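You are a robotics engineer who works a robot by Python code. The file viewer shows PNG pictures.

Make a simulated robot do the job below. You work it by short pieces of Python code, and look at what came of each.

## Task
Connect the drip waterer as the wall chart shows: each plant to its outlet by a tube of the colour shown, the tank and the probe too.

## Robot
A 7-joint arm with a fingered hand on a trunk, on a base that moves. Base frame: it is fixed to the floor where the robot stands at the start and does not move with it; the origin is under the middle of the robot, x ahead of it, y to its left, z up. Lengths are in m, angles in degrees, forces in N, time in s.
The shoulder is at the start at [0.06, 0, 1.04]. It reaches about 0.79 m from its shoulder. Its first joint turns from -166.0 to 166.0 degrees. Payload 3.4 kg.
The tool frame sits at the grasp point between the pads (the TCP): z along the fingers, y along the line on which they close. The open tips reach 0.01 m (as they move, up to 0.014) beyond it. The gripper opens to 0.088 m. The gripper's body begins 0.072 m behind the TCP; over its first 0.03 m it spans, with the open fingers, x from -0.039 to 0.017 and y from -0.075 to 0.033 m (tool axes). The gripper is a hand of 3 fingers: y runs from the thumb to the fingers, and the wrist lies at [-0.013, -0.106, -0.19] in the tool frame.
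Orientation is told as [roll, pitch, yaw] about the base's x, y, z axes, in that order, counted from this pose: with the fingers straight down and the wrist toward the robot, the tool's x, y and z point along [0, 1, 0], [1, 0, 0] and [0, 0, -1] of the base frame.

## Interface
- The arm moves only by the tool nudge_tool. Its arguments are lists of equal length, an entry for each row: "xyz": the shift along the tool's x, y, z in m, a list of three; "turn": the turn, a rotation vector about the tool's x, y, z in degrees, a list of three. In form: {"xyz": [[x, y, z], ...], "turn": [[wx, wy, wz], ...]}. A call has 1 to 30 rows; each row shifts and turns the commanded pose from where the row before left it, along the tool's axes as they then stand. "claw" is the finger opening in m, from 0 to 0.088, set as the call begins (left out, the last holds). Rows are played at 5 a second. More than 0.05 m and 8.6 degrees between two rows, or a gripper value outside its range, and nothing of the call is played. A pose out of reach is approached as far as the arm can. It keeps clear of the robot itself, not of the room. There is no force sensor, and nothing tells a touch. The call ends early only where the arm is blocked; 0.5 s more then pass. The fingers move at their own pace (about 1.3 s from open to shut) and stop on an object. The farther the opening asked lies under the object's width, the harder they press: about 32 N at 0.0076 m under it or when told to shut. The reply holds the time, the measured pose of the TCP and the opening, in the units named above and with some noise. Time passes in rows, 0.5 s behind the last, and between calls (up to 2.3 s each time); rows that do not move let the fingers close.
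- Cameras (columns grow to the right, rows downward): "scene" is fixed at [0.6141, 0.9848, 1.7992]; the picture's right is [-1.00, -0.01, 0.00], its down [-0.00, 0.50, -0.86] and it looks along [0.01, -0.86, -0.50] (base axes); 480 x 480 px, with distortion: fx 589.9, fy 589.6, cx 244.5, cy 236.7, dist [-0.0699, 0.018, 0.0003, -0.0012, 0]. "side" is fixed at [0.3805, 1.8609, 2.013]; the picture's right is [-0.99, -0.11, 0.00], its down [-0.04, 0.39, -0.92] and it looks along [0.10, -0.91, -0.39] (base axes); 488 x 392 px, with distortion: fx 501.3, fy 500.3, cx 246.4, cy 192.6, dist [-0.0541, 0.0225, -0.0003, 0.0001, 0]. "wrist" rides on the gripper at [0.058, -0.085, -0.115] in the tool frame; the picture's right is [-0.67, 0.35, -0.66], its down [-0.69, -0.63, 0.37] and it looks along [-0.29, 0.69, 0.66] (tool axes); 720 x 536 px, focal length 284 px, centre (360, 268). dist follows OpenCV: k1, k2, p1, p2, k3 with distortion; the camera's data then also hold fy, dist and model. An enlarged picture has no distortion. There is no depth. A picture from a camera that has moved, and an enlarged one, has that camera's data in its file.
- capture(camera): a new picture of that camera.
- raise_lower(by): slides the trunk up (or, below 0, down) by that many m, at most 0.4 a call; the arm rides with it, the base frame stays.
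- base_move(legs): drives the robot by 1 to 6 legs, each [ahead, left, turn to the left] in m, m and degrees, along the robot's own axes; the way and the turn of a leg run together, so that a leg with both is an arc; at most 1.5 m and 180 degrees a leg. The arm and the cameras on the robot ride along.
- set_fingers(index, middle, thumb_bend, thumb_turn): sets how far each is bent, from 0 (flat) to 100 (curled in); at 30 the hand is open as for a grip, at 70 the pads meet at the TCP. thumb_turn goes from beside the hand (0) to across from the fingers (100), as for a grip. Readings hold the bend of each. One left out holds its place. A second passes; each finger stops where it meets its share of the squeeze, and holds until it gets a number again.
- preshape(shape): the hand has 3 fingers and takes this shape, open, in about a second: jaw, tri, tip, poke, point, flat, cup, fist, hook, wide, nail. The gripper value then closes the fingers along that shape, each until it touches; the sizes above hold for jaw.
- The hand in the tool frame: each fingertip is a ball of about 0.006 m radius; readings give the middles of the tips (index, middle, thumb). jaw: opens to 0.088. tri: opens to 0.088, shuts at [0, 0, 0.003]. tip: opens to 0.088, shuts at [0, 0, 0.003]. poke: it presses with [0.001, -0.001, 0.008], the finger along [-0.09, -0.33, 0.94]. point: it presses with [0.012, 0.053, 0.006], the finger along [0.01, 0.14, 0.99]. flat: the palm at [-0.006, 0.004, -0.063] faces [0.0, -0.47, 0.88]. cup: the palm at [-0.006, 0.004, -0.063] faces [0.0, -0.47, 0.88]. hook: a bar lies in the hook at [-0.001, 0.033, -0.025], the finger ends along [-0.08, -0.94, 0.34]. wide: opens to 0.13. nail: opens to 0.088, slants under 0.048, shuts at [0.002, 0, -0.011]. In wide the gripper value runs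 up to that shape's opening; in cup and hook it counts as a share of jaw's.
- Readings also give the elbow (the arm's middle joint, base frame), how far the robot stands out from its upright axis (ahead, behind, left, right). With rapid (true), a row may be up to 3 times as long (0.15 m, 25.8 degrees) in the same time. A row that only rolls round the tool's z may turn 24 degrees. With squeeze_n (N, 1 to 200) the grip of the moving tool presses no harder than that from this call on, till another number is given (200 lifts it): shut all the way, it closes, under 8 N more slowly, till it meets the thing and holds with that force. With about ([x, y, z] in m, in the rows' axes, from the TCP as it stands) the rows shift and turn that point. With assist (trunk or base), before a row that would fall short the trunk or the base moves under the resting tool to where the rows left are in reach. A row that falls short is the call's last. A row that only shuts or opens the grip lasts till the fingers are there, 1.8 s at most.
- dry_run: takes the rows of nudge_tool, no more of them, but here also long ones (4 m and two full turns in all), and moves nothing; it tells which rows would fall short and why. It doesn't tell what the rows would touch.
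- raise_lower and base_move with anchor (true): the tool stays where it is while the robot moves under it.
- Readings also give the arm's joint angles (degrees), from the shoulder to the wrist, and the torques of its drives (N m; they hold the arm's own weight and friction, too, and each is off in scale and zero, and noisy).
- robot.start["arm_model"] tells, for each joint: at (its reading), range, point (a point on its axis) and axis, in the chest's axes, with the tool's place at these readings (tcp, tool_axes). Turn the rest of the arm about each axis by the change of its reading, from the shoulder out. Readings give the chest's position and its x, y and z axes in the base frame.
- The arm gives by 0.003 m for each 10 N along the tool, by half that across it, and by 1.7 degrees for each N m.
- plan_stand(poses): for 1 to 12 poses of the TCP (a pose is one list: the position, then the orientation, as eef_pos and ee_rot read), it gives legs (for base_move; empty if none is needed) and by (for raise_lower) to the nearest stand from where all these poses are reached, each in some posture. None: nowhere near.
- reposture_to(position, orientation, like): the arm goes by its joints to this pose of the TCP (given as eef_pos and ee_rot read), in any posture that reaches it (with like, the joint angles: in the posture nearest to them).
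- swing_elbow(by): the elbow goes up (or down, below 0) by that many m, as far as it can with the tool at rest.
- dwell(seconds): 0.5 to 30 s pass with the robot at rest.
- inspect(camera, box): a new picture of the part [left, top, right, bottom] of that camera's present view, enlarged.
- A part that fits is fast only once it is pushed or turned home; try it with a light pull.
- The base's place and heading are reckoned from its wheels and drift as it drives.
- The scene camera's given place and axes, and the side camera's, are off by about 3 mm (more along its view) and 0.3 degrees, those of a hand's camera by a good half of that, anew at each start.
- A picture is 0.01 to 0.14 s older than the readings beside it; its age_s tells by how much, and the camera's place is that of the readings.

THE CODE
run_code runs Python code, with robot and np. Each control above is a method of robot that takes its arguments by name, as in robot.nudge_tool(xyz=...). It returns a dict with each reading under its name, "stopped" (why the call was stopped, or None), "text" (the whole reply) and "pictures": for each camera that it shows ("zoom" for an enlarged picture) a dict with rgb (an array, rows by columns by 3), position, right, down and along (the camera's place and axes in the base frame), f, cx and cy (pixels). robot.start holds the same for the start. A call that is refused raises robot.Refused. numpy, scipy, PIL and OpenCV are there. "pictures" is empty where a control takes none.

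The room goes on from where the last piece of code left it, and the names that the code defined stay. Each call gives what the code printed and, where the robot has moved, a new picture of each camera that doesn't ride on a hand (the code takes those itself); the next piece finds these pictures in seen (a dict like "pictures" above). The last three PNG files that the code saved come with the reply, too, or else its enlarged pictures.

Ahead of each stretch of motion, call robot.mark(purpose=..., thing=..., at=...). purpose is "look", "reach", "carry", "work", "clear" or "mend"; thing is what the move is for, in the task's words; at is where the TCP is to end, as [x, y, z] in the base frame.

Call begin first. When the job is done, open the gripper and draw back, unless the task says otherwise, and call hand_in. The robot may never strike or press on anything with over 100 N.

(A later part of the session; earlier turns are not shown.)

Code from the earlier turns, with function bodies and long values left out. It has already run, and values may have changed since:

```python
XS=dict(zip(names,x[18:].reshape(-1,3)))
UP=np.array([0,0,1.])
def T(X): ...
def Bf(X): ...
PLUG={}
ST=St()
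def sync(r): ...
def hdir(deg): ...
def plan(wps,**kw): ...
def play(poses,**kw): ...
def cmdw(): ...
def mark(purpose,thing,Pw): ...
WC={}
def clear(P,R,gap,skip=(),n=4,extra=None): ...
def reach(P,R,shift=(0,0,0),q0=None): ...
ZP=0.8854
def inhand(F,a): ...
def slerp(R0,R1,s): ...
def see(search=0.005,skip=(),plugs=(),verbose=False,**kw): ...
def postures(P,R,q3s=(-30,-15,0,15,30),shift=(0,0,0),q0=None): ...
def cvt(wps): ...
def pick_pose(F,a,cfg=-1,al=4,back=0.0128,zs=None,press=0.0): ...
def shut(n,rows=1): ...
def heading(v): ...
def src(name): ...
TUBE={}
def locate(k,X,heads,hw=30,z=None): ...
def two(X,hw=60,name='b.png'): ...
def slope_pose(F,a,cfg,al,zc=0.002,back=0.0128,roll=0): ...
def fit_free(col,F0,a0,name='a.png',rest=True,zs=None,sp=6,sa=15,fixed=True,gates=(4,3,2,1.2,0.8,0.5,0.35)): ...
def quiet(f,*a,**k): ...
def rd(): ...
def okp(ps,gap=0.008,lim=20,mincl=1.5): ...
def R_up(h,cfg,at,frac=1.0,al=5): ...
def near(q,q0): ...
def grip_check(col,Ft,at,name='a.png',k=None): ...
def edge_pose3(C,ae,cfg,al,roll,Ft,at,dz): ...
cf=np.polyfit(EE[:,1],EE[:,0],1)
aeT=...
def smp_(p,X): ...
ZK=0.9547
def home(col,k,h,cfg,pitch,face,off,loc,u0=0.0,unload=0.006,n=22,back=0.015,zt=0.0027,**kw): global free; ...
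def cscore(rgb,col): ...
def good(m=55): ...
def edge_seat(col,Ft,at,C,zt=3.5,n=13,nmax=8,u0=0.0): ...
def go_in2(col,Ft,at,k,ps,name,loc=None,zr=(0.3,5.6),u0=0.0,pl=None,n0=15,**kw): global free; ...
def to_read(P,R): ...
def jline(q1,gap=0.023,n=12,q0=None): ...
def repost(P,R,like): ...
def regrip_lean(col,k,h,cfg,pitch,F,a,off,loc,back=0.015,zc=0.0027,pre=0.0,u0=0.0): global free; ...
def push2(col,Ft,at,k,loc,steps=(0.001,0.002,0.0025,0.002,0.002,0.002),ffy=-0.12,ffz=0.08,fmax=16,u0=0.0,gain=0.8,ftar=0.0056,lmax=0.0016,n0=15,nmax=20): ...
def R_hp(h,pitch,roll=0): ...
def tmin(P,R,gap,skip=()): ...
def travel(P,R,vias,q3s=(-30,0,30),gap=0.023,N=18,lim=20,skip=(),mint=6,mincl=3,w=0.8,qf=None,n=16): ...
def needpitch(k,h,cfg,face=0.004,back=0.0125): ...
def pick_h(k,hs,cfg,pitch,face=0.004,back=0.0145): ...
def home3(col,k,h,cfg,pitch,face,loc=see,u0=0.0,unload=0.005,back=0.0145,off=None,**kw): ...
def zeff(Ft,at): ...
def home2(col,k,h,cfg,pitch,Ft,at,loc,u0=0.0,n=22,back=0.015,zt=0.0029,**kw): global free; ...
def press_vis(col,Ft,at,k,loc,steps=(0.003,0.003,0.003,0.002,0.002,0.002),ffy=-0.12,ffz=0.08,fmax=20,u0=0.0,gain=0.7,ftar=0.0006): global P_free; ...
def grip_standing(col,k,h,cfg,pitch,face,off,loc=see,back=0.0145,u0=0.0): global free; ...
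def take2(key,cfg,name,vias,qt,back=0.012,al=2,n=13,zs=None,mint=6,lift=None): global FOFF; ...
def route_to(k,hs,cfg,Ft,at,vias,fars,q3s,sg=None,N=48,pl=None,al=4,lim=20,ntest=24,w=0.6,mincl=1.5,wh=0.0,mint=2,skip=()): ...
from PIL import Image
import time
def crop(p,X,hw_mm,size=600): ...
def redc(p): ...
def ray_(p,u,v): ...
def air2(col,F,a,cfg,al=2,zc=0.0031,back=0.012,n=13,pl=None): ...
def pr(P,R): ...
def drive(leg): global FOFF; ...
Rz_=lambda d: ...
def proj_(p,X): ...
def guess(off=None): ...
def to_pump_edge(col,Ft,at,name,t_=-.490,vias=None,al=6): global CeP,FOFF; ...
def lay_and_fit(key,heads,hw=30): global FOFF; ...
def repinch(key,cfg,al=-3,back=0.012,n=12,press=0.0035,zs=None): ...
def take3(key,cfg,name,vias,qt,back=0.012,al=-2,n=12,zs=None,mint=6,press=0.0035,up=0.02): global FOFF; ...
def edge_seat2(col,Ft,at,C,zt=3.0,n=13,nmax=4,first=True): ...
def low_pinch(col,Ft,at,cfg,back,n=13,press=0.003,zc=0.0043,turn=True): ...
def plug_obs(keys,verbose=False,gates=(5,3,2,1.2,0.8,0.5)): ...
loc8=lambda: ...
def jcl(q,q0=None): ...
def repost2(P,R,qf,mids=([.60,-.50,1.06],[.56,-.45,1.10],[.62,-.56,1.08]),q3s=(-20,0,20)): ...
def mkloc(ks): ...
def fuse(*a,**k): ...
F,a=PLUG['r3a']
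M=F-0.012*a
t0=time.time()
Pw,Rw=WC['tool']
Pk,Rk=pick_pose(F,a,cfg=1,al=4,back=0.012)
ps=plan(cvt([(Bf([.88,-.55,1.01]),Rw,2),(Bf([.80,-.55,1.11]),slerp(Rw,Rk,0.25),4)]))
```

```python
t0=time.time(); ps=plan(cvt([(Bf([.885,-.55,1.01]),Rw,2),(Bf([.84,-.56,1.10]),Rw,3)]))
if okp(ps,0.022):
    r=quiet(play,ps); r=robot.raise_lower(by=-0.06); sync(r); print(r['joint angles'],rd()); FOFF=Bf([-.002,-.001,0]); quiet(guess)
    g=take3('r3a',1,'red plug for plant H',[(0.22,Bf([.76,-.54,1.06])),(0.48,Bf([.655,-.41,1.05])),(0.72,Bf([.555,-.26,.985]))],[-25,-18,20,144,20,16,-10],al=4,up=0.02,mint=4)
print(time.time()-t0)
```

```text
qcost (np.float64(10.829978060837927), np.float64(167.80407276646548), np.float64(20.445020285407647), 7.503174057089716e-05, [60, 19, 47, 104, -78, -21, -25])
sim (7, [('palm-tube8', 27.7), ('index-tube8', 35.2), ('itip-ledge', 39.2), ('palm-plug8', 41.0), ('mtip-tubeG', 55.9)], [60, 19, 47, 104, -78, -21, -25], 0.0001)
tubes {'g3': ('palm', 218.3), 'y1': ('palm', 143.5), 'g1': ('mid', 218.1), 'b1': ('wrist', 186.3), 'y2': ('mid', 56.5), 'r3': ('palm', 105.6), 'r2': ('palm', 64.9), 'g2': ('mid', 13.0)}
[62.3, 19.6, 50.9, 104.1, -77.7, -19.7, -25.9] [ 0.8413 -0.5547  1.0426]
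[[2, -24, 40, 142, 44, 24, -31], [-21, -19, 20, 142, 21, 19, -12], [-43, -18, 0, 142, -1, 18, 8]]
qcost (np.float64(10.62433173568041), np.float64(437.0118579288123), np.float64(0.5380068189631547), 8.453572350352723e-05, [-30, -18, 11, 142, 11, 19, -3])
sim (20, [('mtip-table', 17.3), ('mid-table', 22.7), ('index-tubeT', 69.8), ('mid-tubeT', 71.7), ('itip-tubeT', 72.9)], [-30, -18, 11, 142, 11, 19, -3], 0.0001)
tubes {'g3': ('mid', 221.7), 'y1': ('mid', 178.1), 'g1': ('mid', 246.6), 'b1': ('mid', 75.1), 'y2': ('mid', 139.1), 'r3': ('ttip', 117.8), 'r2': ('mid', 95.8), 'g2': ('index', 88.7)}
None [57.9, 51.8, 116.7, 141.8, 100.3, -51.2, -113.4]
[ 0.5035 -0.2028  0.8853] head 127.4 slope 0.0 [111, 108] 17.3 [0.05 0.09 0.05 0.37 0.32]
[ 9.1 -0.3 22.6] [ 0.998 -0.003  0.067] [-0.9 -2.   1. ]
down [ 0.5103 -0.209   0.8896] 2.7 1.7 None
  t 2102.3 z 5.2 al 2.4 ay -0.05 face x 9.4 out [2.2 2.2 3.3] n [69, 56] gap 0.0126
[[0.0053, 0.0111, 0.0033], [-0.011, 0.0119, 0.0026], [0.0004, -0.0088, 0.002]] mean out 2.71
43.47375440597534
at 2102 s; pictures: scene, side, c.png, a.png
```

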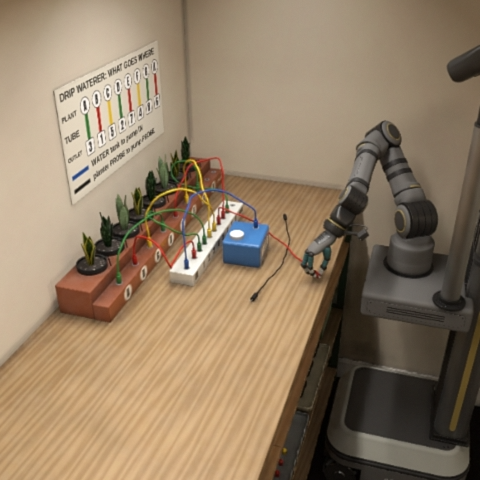

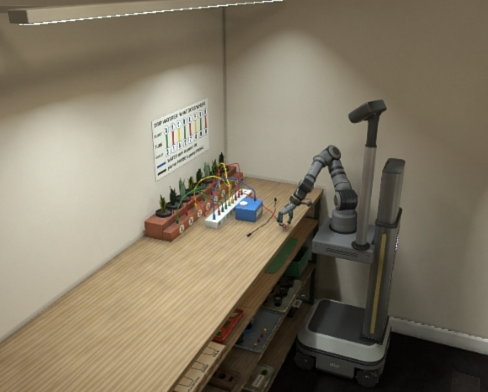

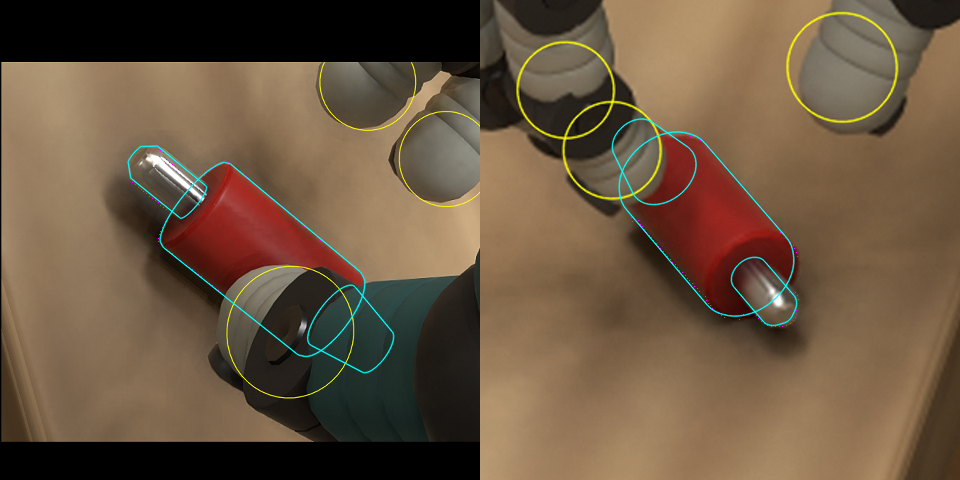

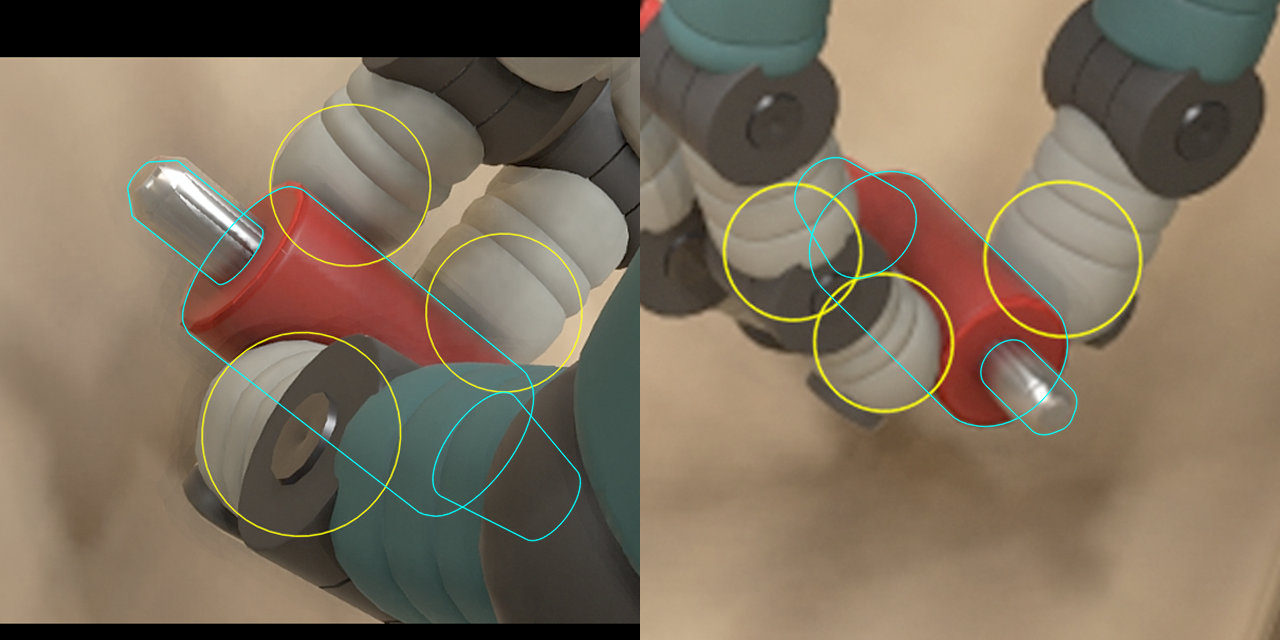

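```python
t0=time.time(); Ft,at,z=g; Pw,Rw=WC['tool']; Y3=TUBE.pop('r3'); CeT=Bf([np.polyval(cf,-.236)+0.0048,-.236,ZK+.0065]); aL=aeT*np.sign(T(aeT)[1]); Pe,Re=edge_pose3(CeT,aL,1,6,13,Ft,at,0.006); print(clear(Pe,Re,0.009,n=3),tmin(Pe,Re,0.009))
ps=plan(cvt([(Pw+Bf([.025,.002,.03]),slerp(Rw,Re,0.2),2),(Bf([.60,-.215,.975]),slerp(Rw,Re,0.65),3),(Pe+Bf([-.008,0,.008]),Re,3),(Pe,Re,1.5)]))
if okp(ps):
    mark('carry','red plug for plant H',Pe); r=quiet(play,ps); print(r['stopped'],r['joint angles']); see(plugs=('5','4','3','2'),sp=0.002); FOFF=WC['tool'][0]-cmdw()[0]; Ft,at,z=edge_seat2('r',Ft,at,CeT,zt=3.5)
print(time.time()-t0)
```

```text
[('ttip-tank', 6.4), ('mtip-tank', 9.1), ('itip-tank', 10.8)] (35.9, 'b1', 'mid')
qcost (np.float64(4.692173489463585), np.float64(122.32367173388884), np.float64(49.5), 3.418978864437251e-05, [49, 30, 99, 119, 93, -53, -86])
sim (11, [('ttip-tank', 5.0), ('mtip-tank', 8.9), ('itip-tank', 10.5), ('thumb-tank', 13.6), ('mtip-table', 21.2)], [49, 30, 99, 119, 93, -53, -86], 0.0)
tubes {'g3': ('mid', 131.5), 'y1': ('mid', 138.5), 'g1': ('mid', 137.6), 'b1': ('mid', 36.5), 'y2': ('mid', 140.1), 'r2': ('mid', 197.0), 'g2': ('mid', 233.4)}
None [49.6, 31.4, 99.8, 118.8, 92.4, -54.0, -86.3]
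loc ['p3', 'p2'] cost 0.6 tool-reading mm [-1.3 -2.1 -0.9] tool-cmd [-1.  -2.8 -0.5] sd [1.54 0.9  0.99] rot [-0.   -0.01 -0.05]
  t 2105.1 z 7.95 al -12.8 ay -0.07 face x 9.8 out [3.1 6.7 5.5] n [63, 30] gap 0.0122
  to edge [-1.5  0.5 -2.1] [63, 30]
  t 2112.5 z 12.95 al -14.6 ay 0.01 face x 8.3 out [ 8.8 11.7 11. ] n [42, 43] gap 0.0106
    mean out 10.61 zz 13.18
  t 2113.3 z 12.33 al -16.6 ay -0.11 face x 9.6 out [ 6.8 11.3 10.1] n [50, 18] gap 0.0105
    mean out 9.6 zz 12.37
  t 2114.0 z 11.55 al -9.3 ay -0.05 face x 9.9 out [ 7.6  9.8 10.1] n [59, 0] gap 0.0109
    mean out 9.39 zz 11.87
  pressed 0.009 [ 0.6758 -0.2329  0.9691]
  t 2116.1 z 18.53 al -12.5 ay 0.75 face x 2.2 out [13.5 16.5 15.3] n [101, 90] gap 0.0001
  mean out 15.17
81.42483878135681
at 2117 s; pictures: scene, side, c.png, b.png, a.png
```

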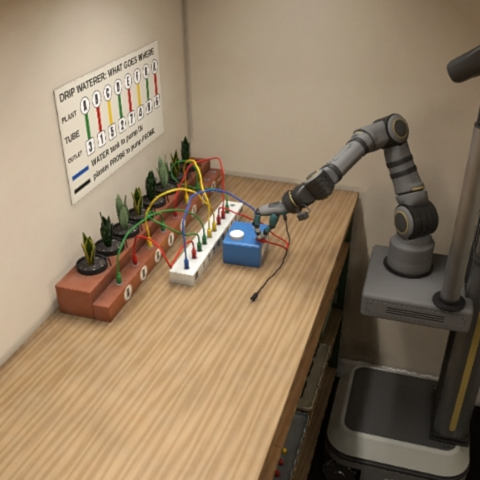

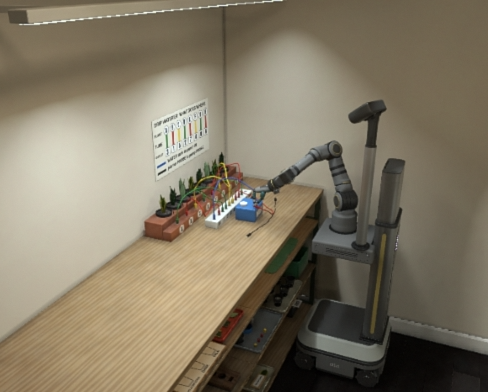

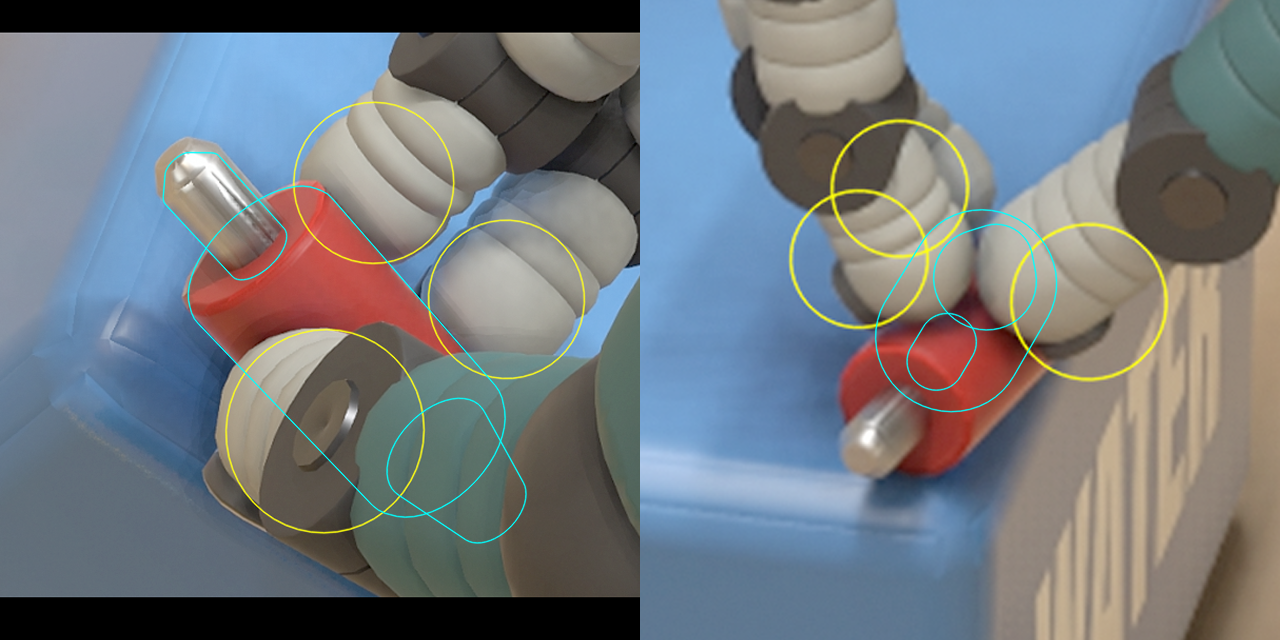

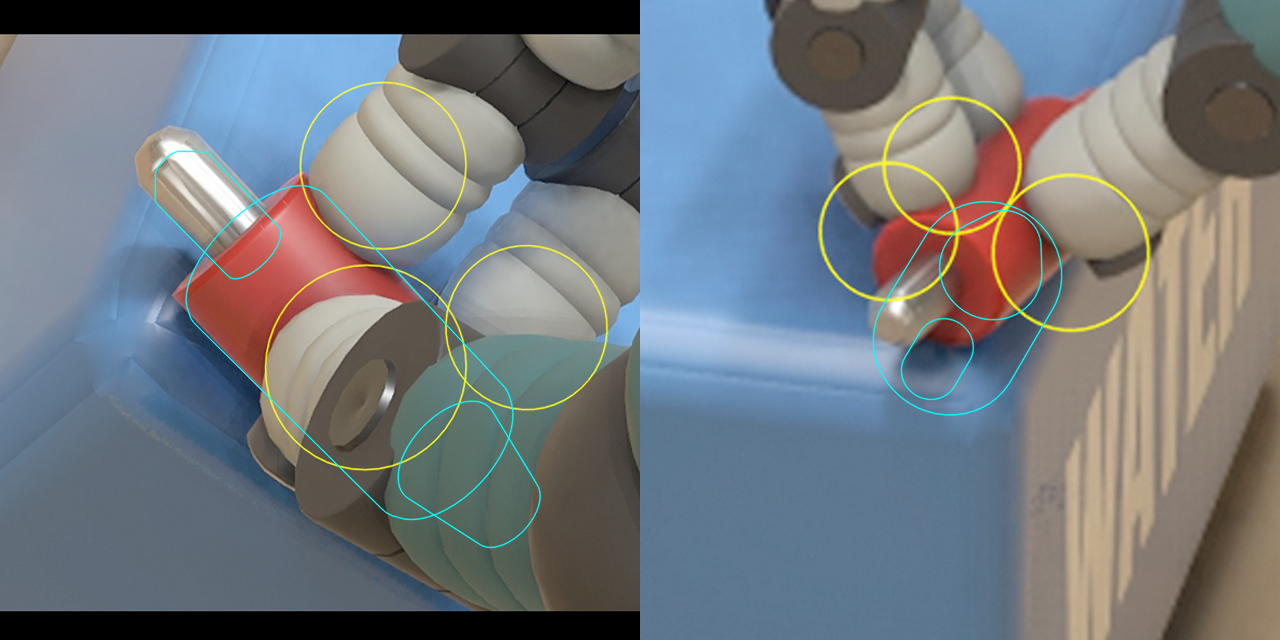

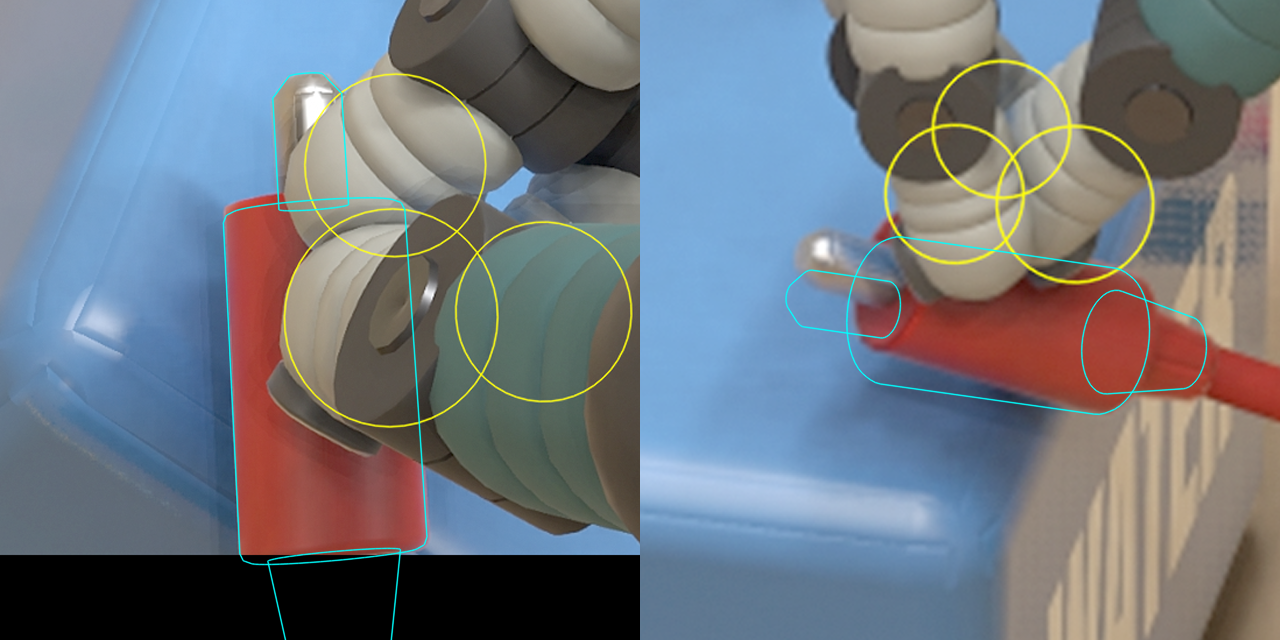

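```python
t0=time.time(); two(Bf([.665,-.24,.95]),18,'b.png'); quiet(guess); Pw,Rw=WC['tool']; F,a=Pw+Rw@Ft,Rw@at; print(T(F),heading(a),a[2]); F,a=fit_free('r',F,a,rest=False,name='c.png',sa=15); print(time.time()-t0)
p=robot.inspect(camera='scene',box=[200,180,320,300])['pictures']['zoom']; Image.fromarray(p['rgb']).resize((800,800)).save('a.png')
```

```text
[ 0.6882 -0.2309  0.9644] 41.70514464874459 0.37267345934187807
[ 0.6861 -0.2323  0.9687] head 36.5 slope -28.1 [111, 114] 11.5 [0.06 0.08 0.09 0.41 0.18]
8.066964626312256
at 2117 s; pictures: b.png, c.png, a.png
```

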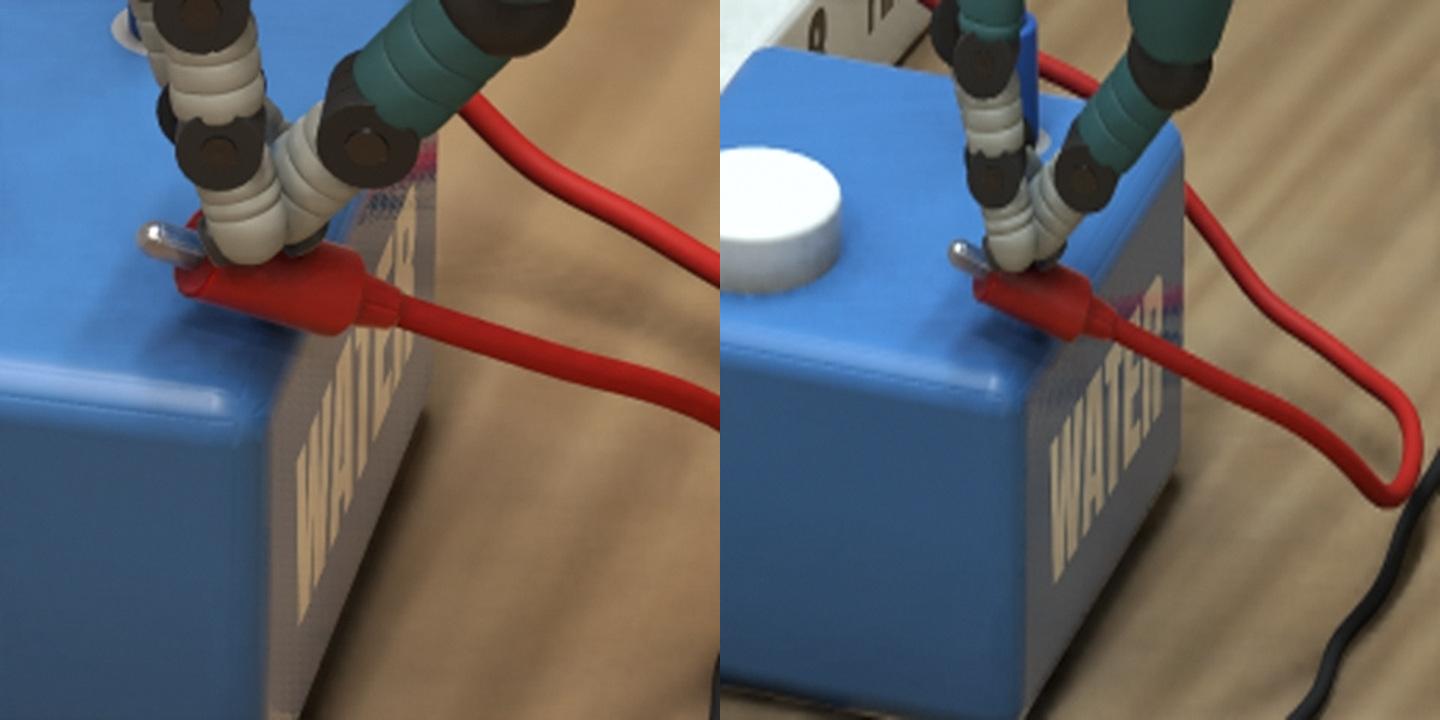

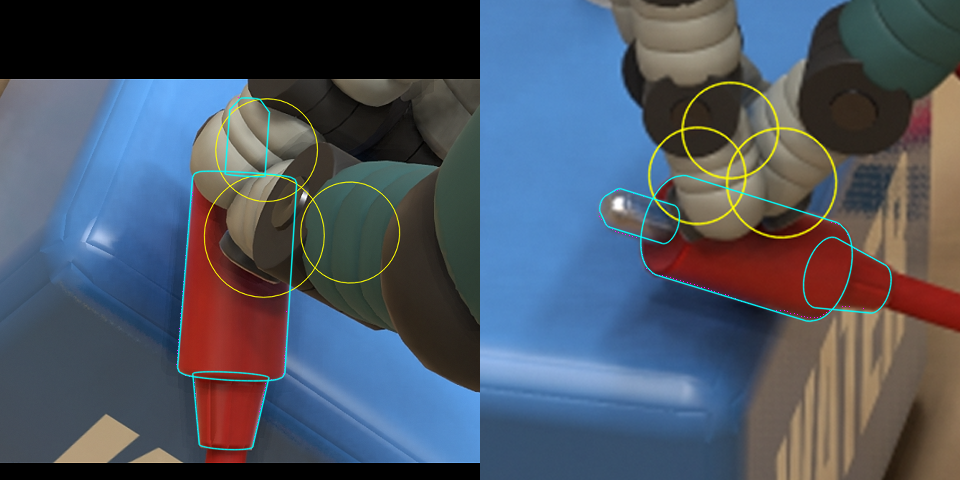

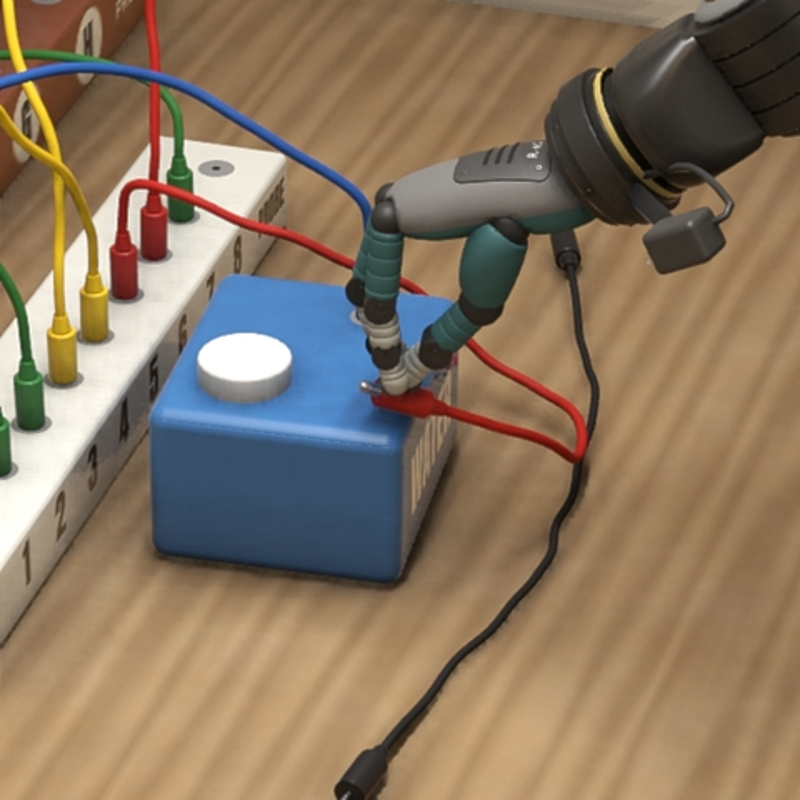

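```python
t0=time.time()
for roll in (-12,-6,0,6,12):
    P,R=slope_pose(F,a,1,5,zc=0.0036,back=0.012,roll=roll); print(roll,clear(P,R,0.02,n=3),tmin(P,R,0.02),reach(P,R)[:2])
roll=max((-12,-6,0,6,12),key=lambda r_:min(clear(*slope_pose(F,a,1,5,zc=0.0036,back=0.012,roll=r_),0.02,n=1)[0][1],3)-abs(r_)*0.02); Pk,Rk=slope_pose(F,a,1,5,zc=0.0036,back=0.012,roll=roll); Pa=Pk-Rk[:,2]*0.018; Pw,Rw=WC['tool']
ps=plan(cvt([(Pw+UP*0.012,Rw,1.5),(Pa+UP*0.004,Rk,5),(Pa,Rk,1)]))
if okp(ps,0.02):
    mark('mend','red plug for plant H',Pk); r=quiet(play,ps[:2],claw=0.0,squeeze_n=8); r=quiet(play,ps[2:],claw=0.02,squeeze_n=20); quiet(guess); print(r['joint angles']); F,a=fit_free('r',F,a,rest=False,name='c.png',sa=8); Ft,at=inhand(F,a); print(np.round((Ft-0.012*at)*1000,1),np.round(at,3))
print(time.time()-t0)
```

```text
-12 [('ttip-tank', 0.0), ('mtip-tank', 1.4), ('mid-tank', 6.9)] (33.6, 'b1', 'mid') (np.float64(0.372), [15, 23, 72, 114, 97, -79, -22])
-6 [('mtip-tank', -0.1), ('ttip-tank', 1.5), ('mid-tank', 4.6)] (31.2, 'b1', 'mid') (np.float64(0.367), [25, 21, 79, 115, 100, -72, -26])
0 [('mtip-tank', -1.7), ('mid-tank', 2.3), ('ttip-tank', 3.0)] (29.5, 'b1', 'mid') (np.float64(0.363), [35, 22, 87, 116, 103, -66, -29])
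6 [('mtip-tank', -3.3), ('mid-tank', -0.1), ('ttip-tank', 4.5)] (26.2, 'b1', 'index') (np.float64(0.361), [43, 25, 94, 116, 104, -63, -33])
12 [('mtip-tank', -4.9), ('mid-tank', -2.5), ('itip-tank', 2.9)] (20.7, 'b1', 'index') (np.float64(0.36), [48, 30, 98, 117, 106, -60, -38])
qcost (np.float64(8.501150500546942), np.float64(154.81580162112988), np.float64(54.9), 3.8799231132852745e-05, [30, 17, 84, 115, 104, -71, -28])
sim (12, [('mtip-tank', 15.4), ('ttip-tank', 17.6), ('mid-tank', 20.2), ('itip-tank', 23.2), ('thumb-tank', 26.4)], [30, 17, 84, 115, 104, -71, -28], 0.0)
tubes {'g3': ('mid', 134.2), 'y1': ('mid', 134.8), 'g1': ('mid', 140.5), 'b1': ('mid', 22.4), 'y2': ('mid', 144.3), 'r2': ('mid', 191.3), 'g2': ('mid', 227.0)}
[30.0, 17.7, 83.9, 115.0, 103.8, -70.9, -28.5]
[ 0.6861 -0.2323  0.9687] head 36.5 slope -28.1 [0, 0] 0.0 [6. 6. 6. 8. 8.]
[-2.  -0.9 21.6] [0.996 0.001 0.086]
11.542407989501953
at 2120 s; pictures: scene, side, c.png
```

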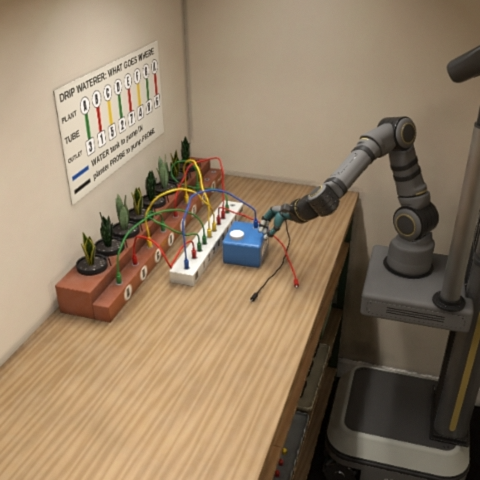

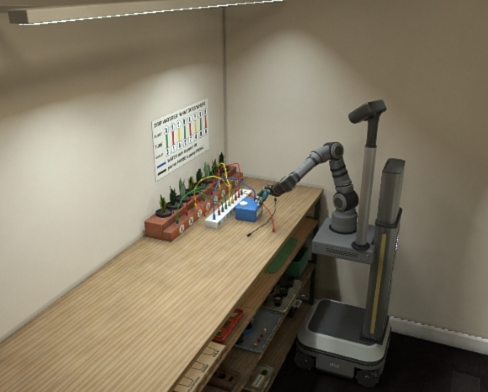

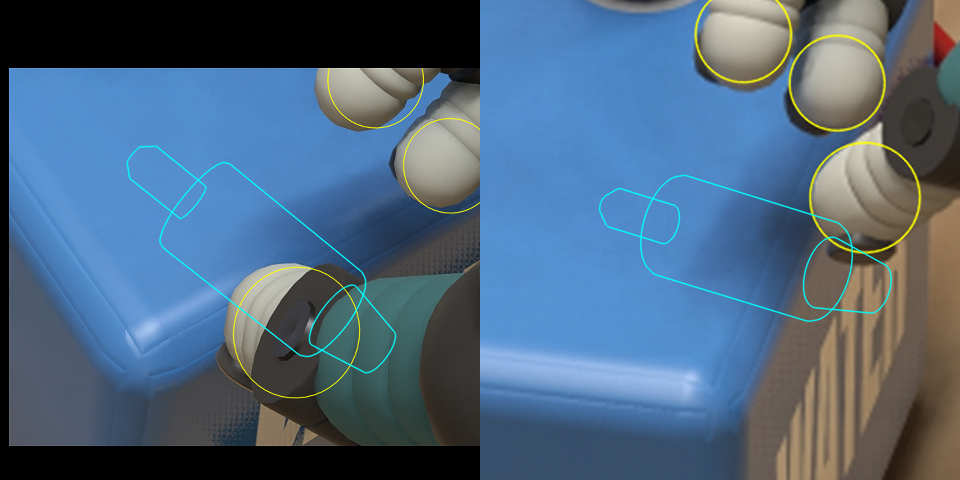

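```python
t0=time.time(); i1=locate('r3a',Bf([.555,-.165,ZP]),(95,110,125),hw=35); F,a=PLUG['r3a']; Pk,Rk=pick_pose(F,a,cfg=1,al=4,back=0.012); quiet(guess); Pw,Rw=WC['tool']
ps=plan(cvt([(Bf([.61,-.215,.975]),slerp(Rw,Rk,0.5),4),(Pk+UP*0.04,Rk,4)]))
if okp(ps,0.022):
    mark('mend','red plug for plant H',Pk); r=quiet(play,ps,claw=0.022); print(r['joint angles']); g=repinch('r3a',1,al=4,press=0.005,n=11)
print(time.time()-t0)
```

```text
r3a [ 0.5549 -0.1598  0.8854] yaw 107.9 pitch 0.2 [110] 8.0
qcost (np.float64(9.092486403649204), np.float64(203.03748709519567), np.float64(55.5001970791768), 8.568723101879731e-05, [42, 35, 106, 126, 104, -56, -96])
sim (12, [('mtip-tank', 15.2), ('mid-tank', 20.2), ('ttip-tank', 21.1), ('itip-tank', 21.5), ('index-tank', 28.7)], [42, 35, 106, 126, 104, -56, -96], 0.0001)
tubes {'g3': ('itip', 158.2), 'y1': ('index', 167.4), 'g1': ('itip', 163.1), 'b1': ('mid', 35.6), 'y2': ('itip', 163.2), 'r2': ('mid', 203.0), 'g2': ('mid', 232.3)}
[41.3, 36.2, 105.9, 125.7, 103.1, -55.9, -95.6]
[ 0.5553 -0.1613  0.8849] head 109.0 slope 0.0 [110, 107] 17.4 [0.04 0.11 0.08 0.39 0.36]
[ 7.1 -0.2 19.9] [ 0.997 -0.022  0.075]
down [ 0.56   -0.1669  0.8899] 3.3 1.8 None
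  t 2129.9 z 4.74 al 1.9 ay -0.04 face x 9.7 out [2.2 1.9 3.2] n [63, 50] gap 0.0119
[[0.0045, 0.0108, 0.0027], [-0.0086, 0.0119, 0.0026], [0.0009, -0.0103, 0.0016]] mean out 2.63
30.09984016418457
at 2130 s; pictures: scene, side, c.png, a.png
```

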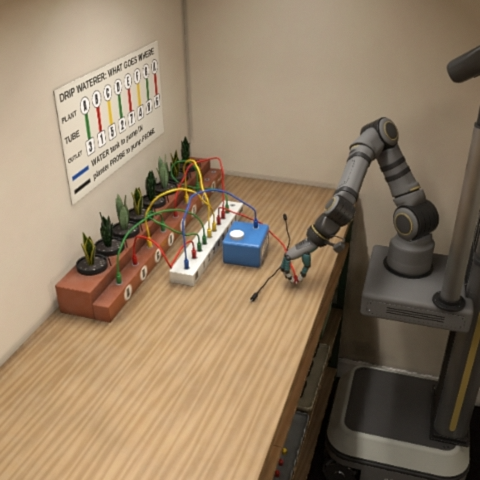

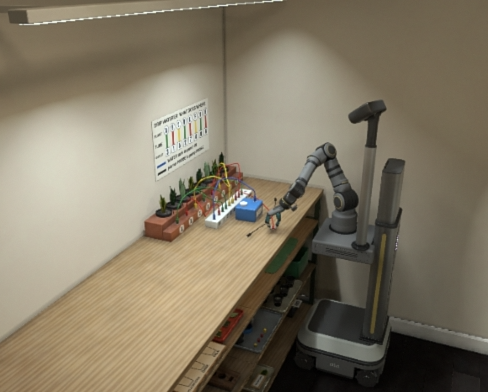

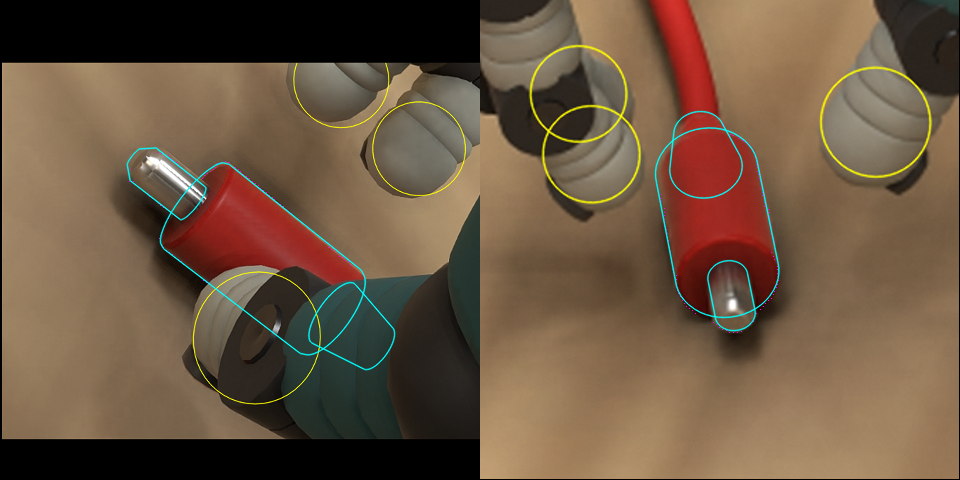

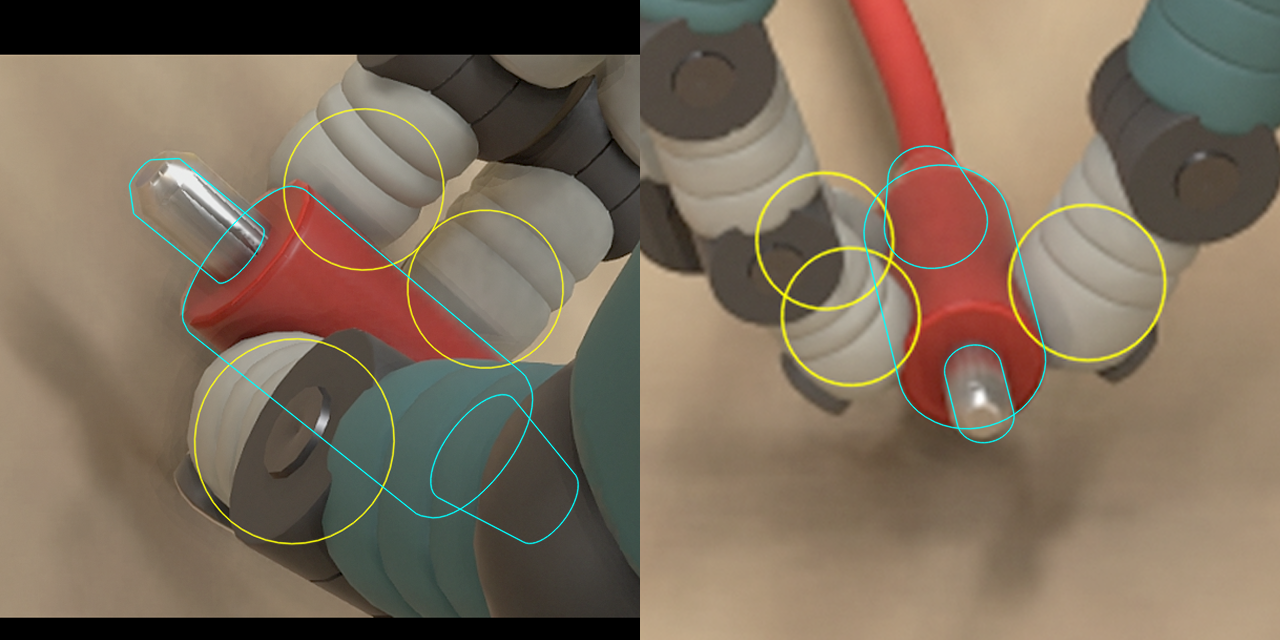

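```python
t0=time.time(); Ft,at,z=g; mark('carry','red plug for plant H',XS['H']+UP*0.03); quiet(shut,14); r=robot.swing_elbow(by=0.25); ST.last=r; print(r['joint angles'],r['finger_gap'],rd()); Ft,at,z,al_=grip_check('r',Ft,at); Pw,Rw=WC['tool']; far=XS['6']+UP*0.05
ps=route_to('H',(-30,-24),1,Ft,at,[(0.14,Pw+Bf([.008,-.045,.075])),(0.34,Bf([.605,-.40,1.09])),(0.55,Bf([.74,-.59,1.08])),(0.75,Bf([.89,-.635,1.015])),(0.9,Bf([.967,-.636,.975]))],[far,far],(10,40),al=7,w=0.7,mint=3,sg=-1,N=32) if good() and z<5.4 else None
print(time.time()-t0)
```

```text
[48.2, 14.4, 101.9, 128.2, 118.6, -34.1, -100.1] 0.0103 [ 0.5598 -0.1681  0.904 ]
  t 2131.8 z 4.99 al 5.5 ay 0.02 face x 9.6 out [2.4 1.4 2.9] n [59, 39] gap 0.0103
[(-30, [42, 62, 40, 63, -69, -21, -58]), (-30, [26, 55, 10, 63, -58, -32, -46]), (-24, [43, 64, 40, 59, -91, -25, -39]), (-24, [28, 58, 10, 59, -71, -37, -35])]
h -30 cost 1.8 rot 155 21.9 s end clear [('index-ledge', 2.1), ('itip-ledge', 3.3), ('cam-table', 4.6)] tilt [-0.  0.]
plug [(95, 50), (77, 53), (51, 49), (38, 41), (40, 38), (48, 40), (56, 44), (67, 48), (75, 58), (80, 76), (72, 84), (170, 90)]
out [ 0.7   0.78  0.86  0.77  0.09 -0.88 -0.95 -0.94 -0.88 -0.74 -0.73 -0.7 ]
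qcost (np.float64(19.64354237733875), np.float64(788.364947127089), np.float64(28.238451334993382), 9.472908245817402e-05, [31, 57, 20, 63, -61, -28, -50])
sim (33, [('mid-box', 9.9), ('mid-pots', 10.8), ('mtip-box', 10.9), ('mtip-pots', 11.8), ('mtip-table', 16.1)], [31, 57, 20, 63, -61, -28, -50], 0.0001)
tubes {'g3': ('mid', 247.0), 'y1': ('cam', 239.3), 'g1': ('mid', 239.1), 'b1': ('itip', 112.4), 'y2': ('mid', 126.7), 'r2': ('palm', 151.4), 'g2': ('mid', 35.3)}
35.646848917007446
at 2132 s; pictures: scene, side, a.png
```

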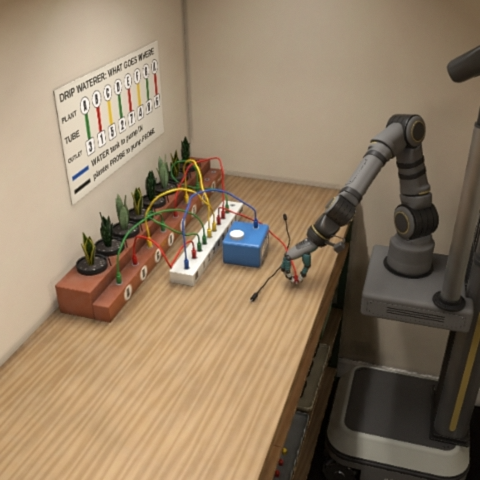

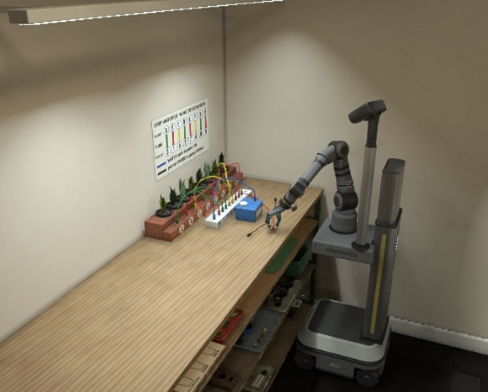

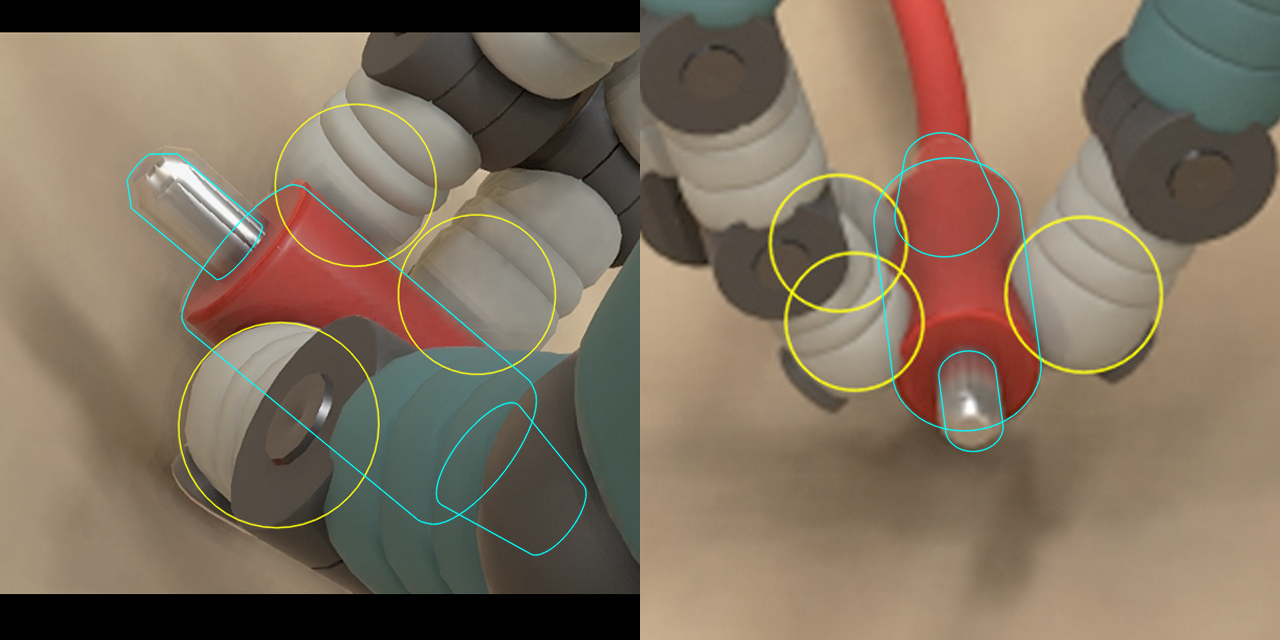

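```python
import time
for n in ['route_to','go_in2','home3','finish','mkloc','take3']:
    print(src(n))
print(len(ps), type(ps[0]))
```

```text
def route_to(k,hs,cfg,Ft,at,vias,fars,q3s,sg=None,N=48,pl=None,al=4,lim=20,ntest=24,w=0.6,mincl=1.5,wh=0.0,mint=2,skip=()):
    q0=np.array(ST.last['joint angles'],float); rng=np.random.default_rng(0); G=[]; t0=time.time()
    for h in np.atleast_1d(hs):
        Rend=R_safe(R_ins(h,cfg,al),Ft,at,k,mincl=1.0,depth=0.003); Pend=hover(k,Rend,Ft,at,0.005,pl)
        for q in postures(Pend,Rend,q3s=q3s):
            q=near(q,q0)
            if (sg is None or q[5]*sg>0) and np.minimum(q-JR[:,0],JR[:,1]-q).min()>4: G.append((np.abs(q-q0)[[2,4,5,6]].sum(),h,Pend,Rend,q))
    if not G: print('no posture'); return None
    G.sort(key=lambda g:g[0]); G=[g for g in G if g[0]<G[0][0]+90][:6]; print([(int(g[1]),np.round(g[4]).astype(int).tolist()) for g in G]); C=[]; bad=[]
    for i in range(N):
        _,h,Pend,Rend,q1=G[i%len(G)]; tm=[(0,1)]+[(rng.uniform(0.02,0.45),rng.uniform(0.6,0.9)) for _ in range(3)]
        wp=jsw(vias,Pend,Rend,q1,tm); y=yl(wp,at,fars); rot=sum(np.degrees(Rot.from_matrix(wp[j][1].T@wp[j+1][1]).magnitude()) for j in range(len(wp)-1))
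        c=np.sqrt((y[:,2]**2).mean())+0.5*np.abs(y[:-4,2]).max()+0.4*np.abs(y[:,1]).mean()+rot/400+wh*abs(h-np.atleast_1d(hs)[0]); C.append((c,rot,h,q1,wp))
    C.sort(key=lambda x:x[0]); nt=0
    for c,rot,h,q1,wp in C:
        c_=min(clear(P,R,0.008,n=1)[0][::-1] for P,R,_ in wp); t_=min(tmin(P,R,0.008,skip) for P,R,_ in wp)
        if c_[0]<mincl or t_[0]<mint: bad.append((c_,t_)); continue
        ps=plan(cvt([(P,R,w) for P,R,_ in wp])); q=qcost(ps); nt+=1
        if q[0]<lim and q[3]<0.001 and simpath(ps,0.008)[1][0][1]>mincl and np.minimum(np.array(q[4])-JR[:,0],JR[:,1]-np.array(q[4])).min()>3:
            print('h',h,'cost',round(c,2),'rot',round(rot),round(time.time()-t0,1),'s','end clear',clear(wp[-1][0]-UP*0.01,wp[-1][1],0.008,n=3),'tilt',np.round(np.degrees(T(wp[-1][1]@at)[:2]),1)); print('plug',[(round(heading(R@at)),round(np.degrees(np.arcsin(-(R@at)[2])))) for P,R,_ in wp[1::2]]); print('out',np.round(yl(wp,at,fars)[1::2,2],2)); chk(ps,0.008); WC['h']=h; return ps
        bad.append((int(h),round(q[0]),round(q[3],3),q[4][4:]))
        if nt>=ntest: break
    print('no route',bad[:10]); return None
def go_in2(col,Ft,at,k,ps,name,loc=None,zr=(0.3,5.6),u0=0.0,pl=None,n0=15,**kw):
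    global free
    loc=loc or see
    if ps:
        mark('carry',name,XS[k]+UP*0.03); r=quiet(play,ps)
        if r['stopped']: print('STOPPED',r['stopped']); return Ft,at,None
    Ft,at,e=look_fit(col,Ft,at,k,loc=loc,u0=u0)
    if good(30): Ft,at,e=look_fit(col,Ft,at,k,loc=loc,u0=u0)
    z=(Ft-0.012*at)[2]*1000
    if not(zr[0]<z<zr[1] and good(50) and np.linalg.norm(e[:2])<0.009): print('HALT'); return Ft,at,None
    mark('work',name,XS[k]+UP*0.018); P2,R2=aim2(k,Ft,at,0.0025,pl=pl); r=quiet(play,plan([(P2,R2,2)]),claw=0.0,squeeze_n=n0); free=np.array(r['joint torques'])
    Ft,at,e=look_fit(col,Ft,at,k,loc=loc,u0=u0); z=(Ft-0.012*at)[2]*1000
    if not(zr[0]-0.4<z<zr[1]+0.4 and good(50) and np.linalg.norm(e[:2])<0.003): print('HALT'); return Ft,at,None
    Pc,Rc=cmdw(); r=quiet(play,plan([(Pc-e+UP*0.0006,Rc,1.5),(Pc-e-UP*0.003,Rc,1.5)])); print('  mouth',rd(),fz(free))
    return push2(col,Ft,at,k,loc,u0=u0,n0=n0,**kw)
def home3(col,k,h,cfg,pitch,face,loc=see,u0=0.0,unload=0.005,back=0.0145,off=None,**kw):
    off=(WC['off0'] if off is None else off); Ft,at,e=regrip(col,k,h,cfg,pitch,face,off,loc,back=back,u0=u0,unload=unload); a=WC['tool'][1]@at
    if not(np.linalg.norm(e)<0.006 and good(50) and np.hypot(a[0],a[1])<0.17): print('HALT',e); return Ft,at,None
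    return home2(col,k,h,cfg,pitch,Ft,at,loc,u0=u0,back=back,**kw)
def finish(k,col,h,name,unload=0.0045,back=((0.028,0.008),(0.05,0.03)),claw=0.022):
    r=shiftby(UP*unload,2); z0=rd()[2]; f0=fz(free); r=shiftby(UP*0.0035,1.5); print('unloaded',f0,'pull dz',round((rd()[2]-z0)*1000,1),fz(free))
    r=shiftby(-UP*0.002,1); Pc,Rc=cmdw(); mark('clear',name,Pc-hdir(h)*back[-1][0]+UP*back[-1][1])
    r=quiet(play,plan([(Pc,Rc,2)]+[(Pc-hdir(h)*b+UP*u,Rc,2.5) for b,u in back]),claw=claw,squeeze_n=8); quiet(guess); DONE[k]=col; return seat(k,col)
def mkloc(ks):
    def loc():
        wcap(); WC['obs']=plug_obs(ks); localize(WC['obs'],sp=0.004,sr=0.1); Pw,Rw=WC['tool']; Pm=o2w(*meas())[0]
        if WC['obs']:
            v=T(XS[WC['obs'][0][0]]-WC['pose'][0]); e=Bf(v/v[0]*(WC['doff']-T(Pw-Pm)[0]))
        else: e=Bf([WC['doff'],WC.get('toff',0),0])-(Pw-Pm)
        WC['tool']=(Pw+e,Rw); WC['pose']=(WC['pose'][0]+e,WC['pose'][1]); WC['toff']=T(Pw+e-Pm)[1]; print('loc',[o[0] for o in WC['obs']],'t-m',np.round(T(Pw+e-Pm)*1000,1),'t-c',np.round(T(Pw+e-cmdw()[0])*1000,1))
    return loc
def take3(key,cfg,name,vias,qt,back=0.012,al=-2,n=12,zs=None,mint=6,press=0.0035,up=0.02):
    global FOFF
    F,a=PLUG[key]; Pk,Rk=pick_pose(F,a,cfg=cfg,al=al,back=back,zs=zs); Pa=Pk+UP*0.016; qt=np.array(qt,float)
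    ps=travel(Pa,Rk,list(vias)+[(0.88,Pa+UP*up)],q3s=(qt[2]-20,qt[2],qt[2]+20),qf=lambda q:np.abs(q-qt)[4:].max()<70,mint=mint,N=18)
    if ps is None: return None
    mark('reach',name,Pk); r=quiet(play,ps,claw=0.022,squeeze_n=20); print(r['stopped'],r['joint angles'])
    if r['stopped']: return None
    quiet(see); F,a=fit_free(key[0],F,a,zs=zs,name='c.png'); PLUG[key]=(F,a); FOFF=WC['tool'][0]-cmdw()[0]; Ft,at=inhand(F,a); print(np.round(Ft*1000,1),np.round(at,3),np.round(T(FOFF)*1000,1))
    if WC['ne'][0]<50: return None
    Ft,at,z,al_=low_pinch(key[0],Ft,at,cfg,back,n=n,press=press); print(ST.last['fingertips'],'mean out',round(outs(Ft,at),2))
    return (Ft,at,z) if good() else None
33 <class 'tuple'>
at 2132 s; pictures: none, as the robot has not moved
```

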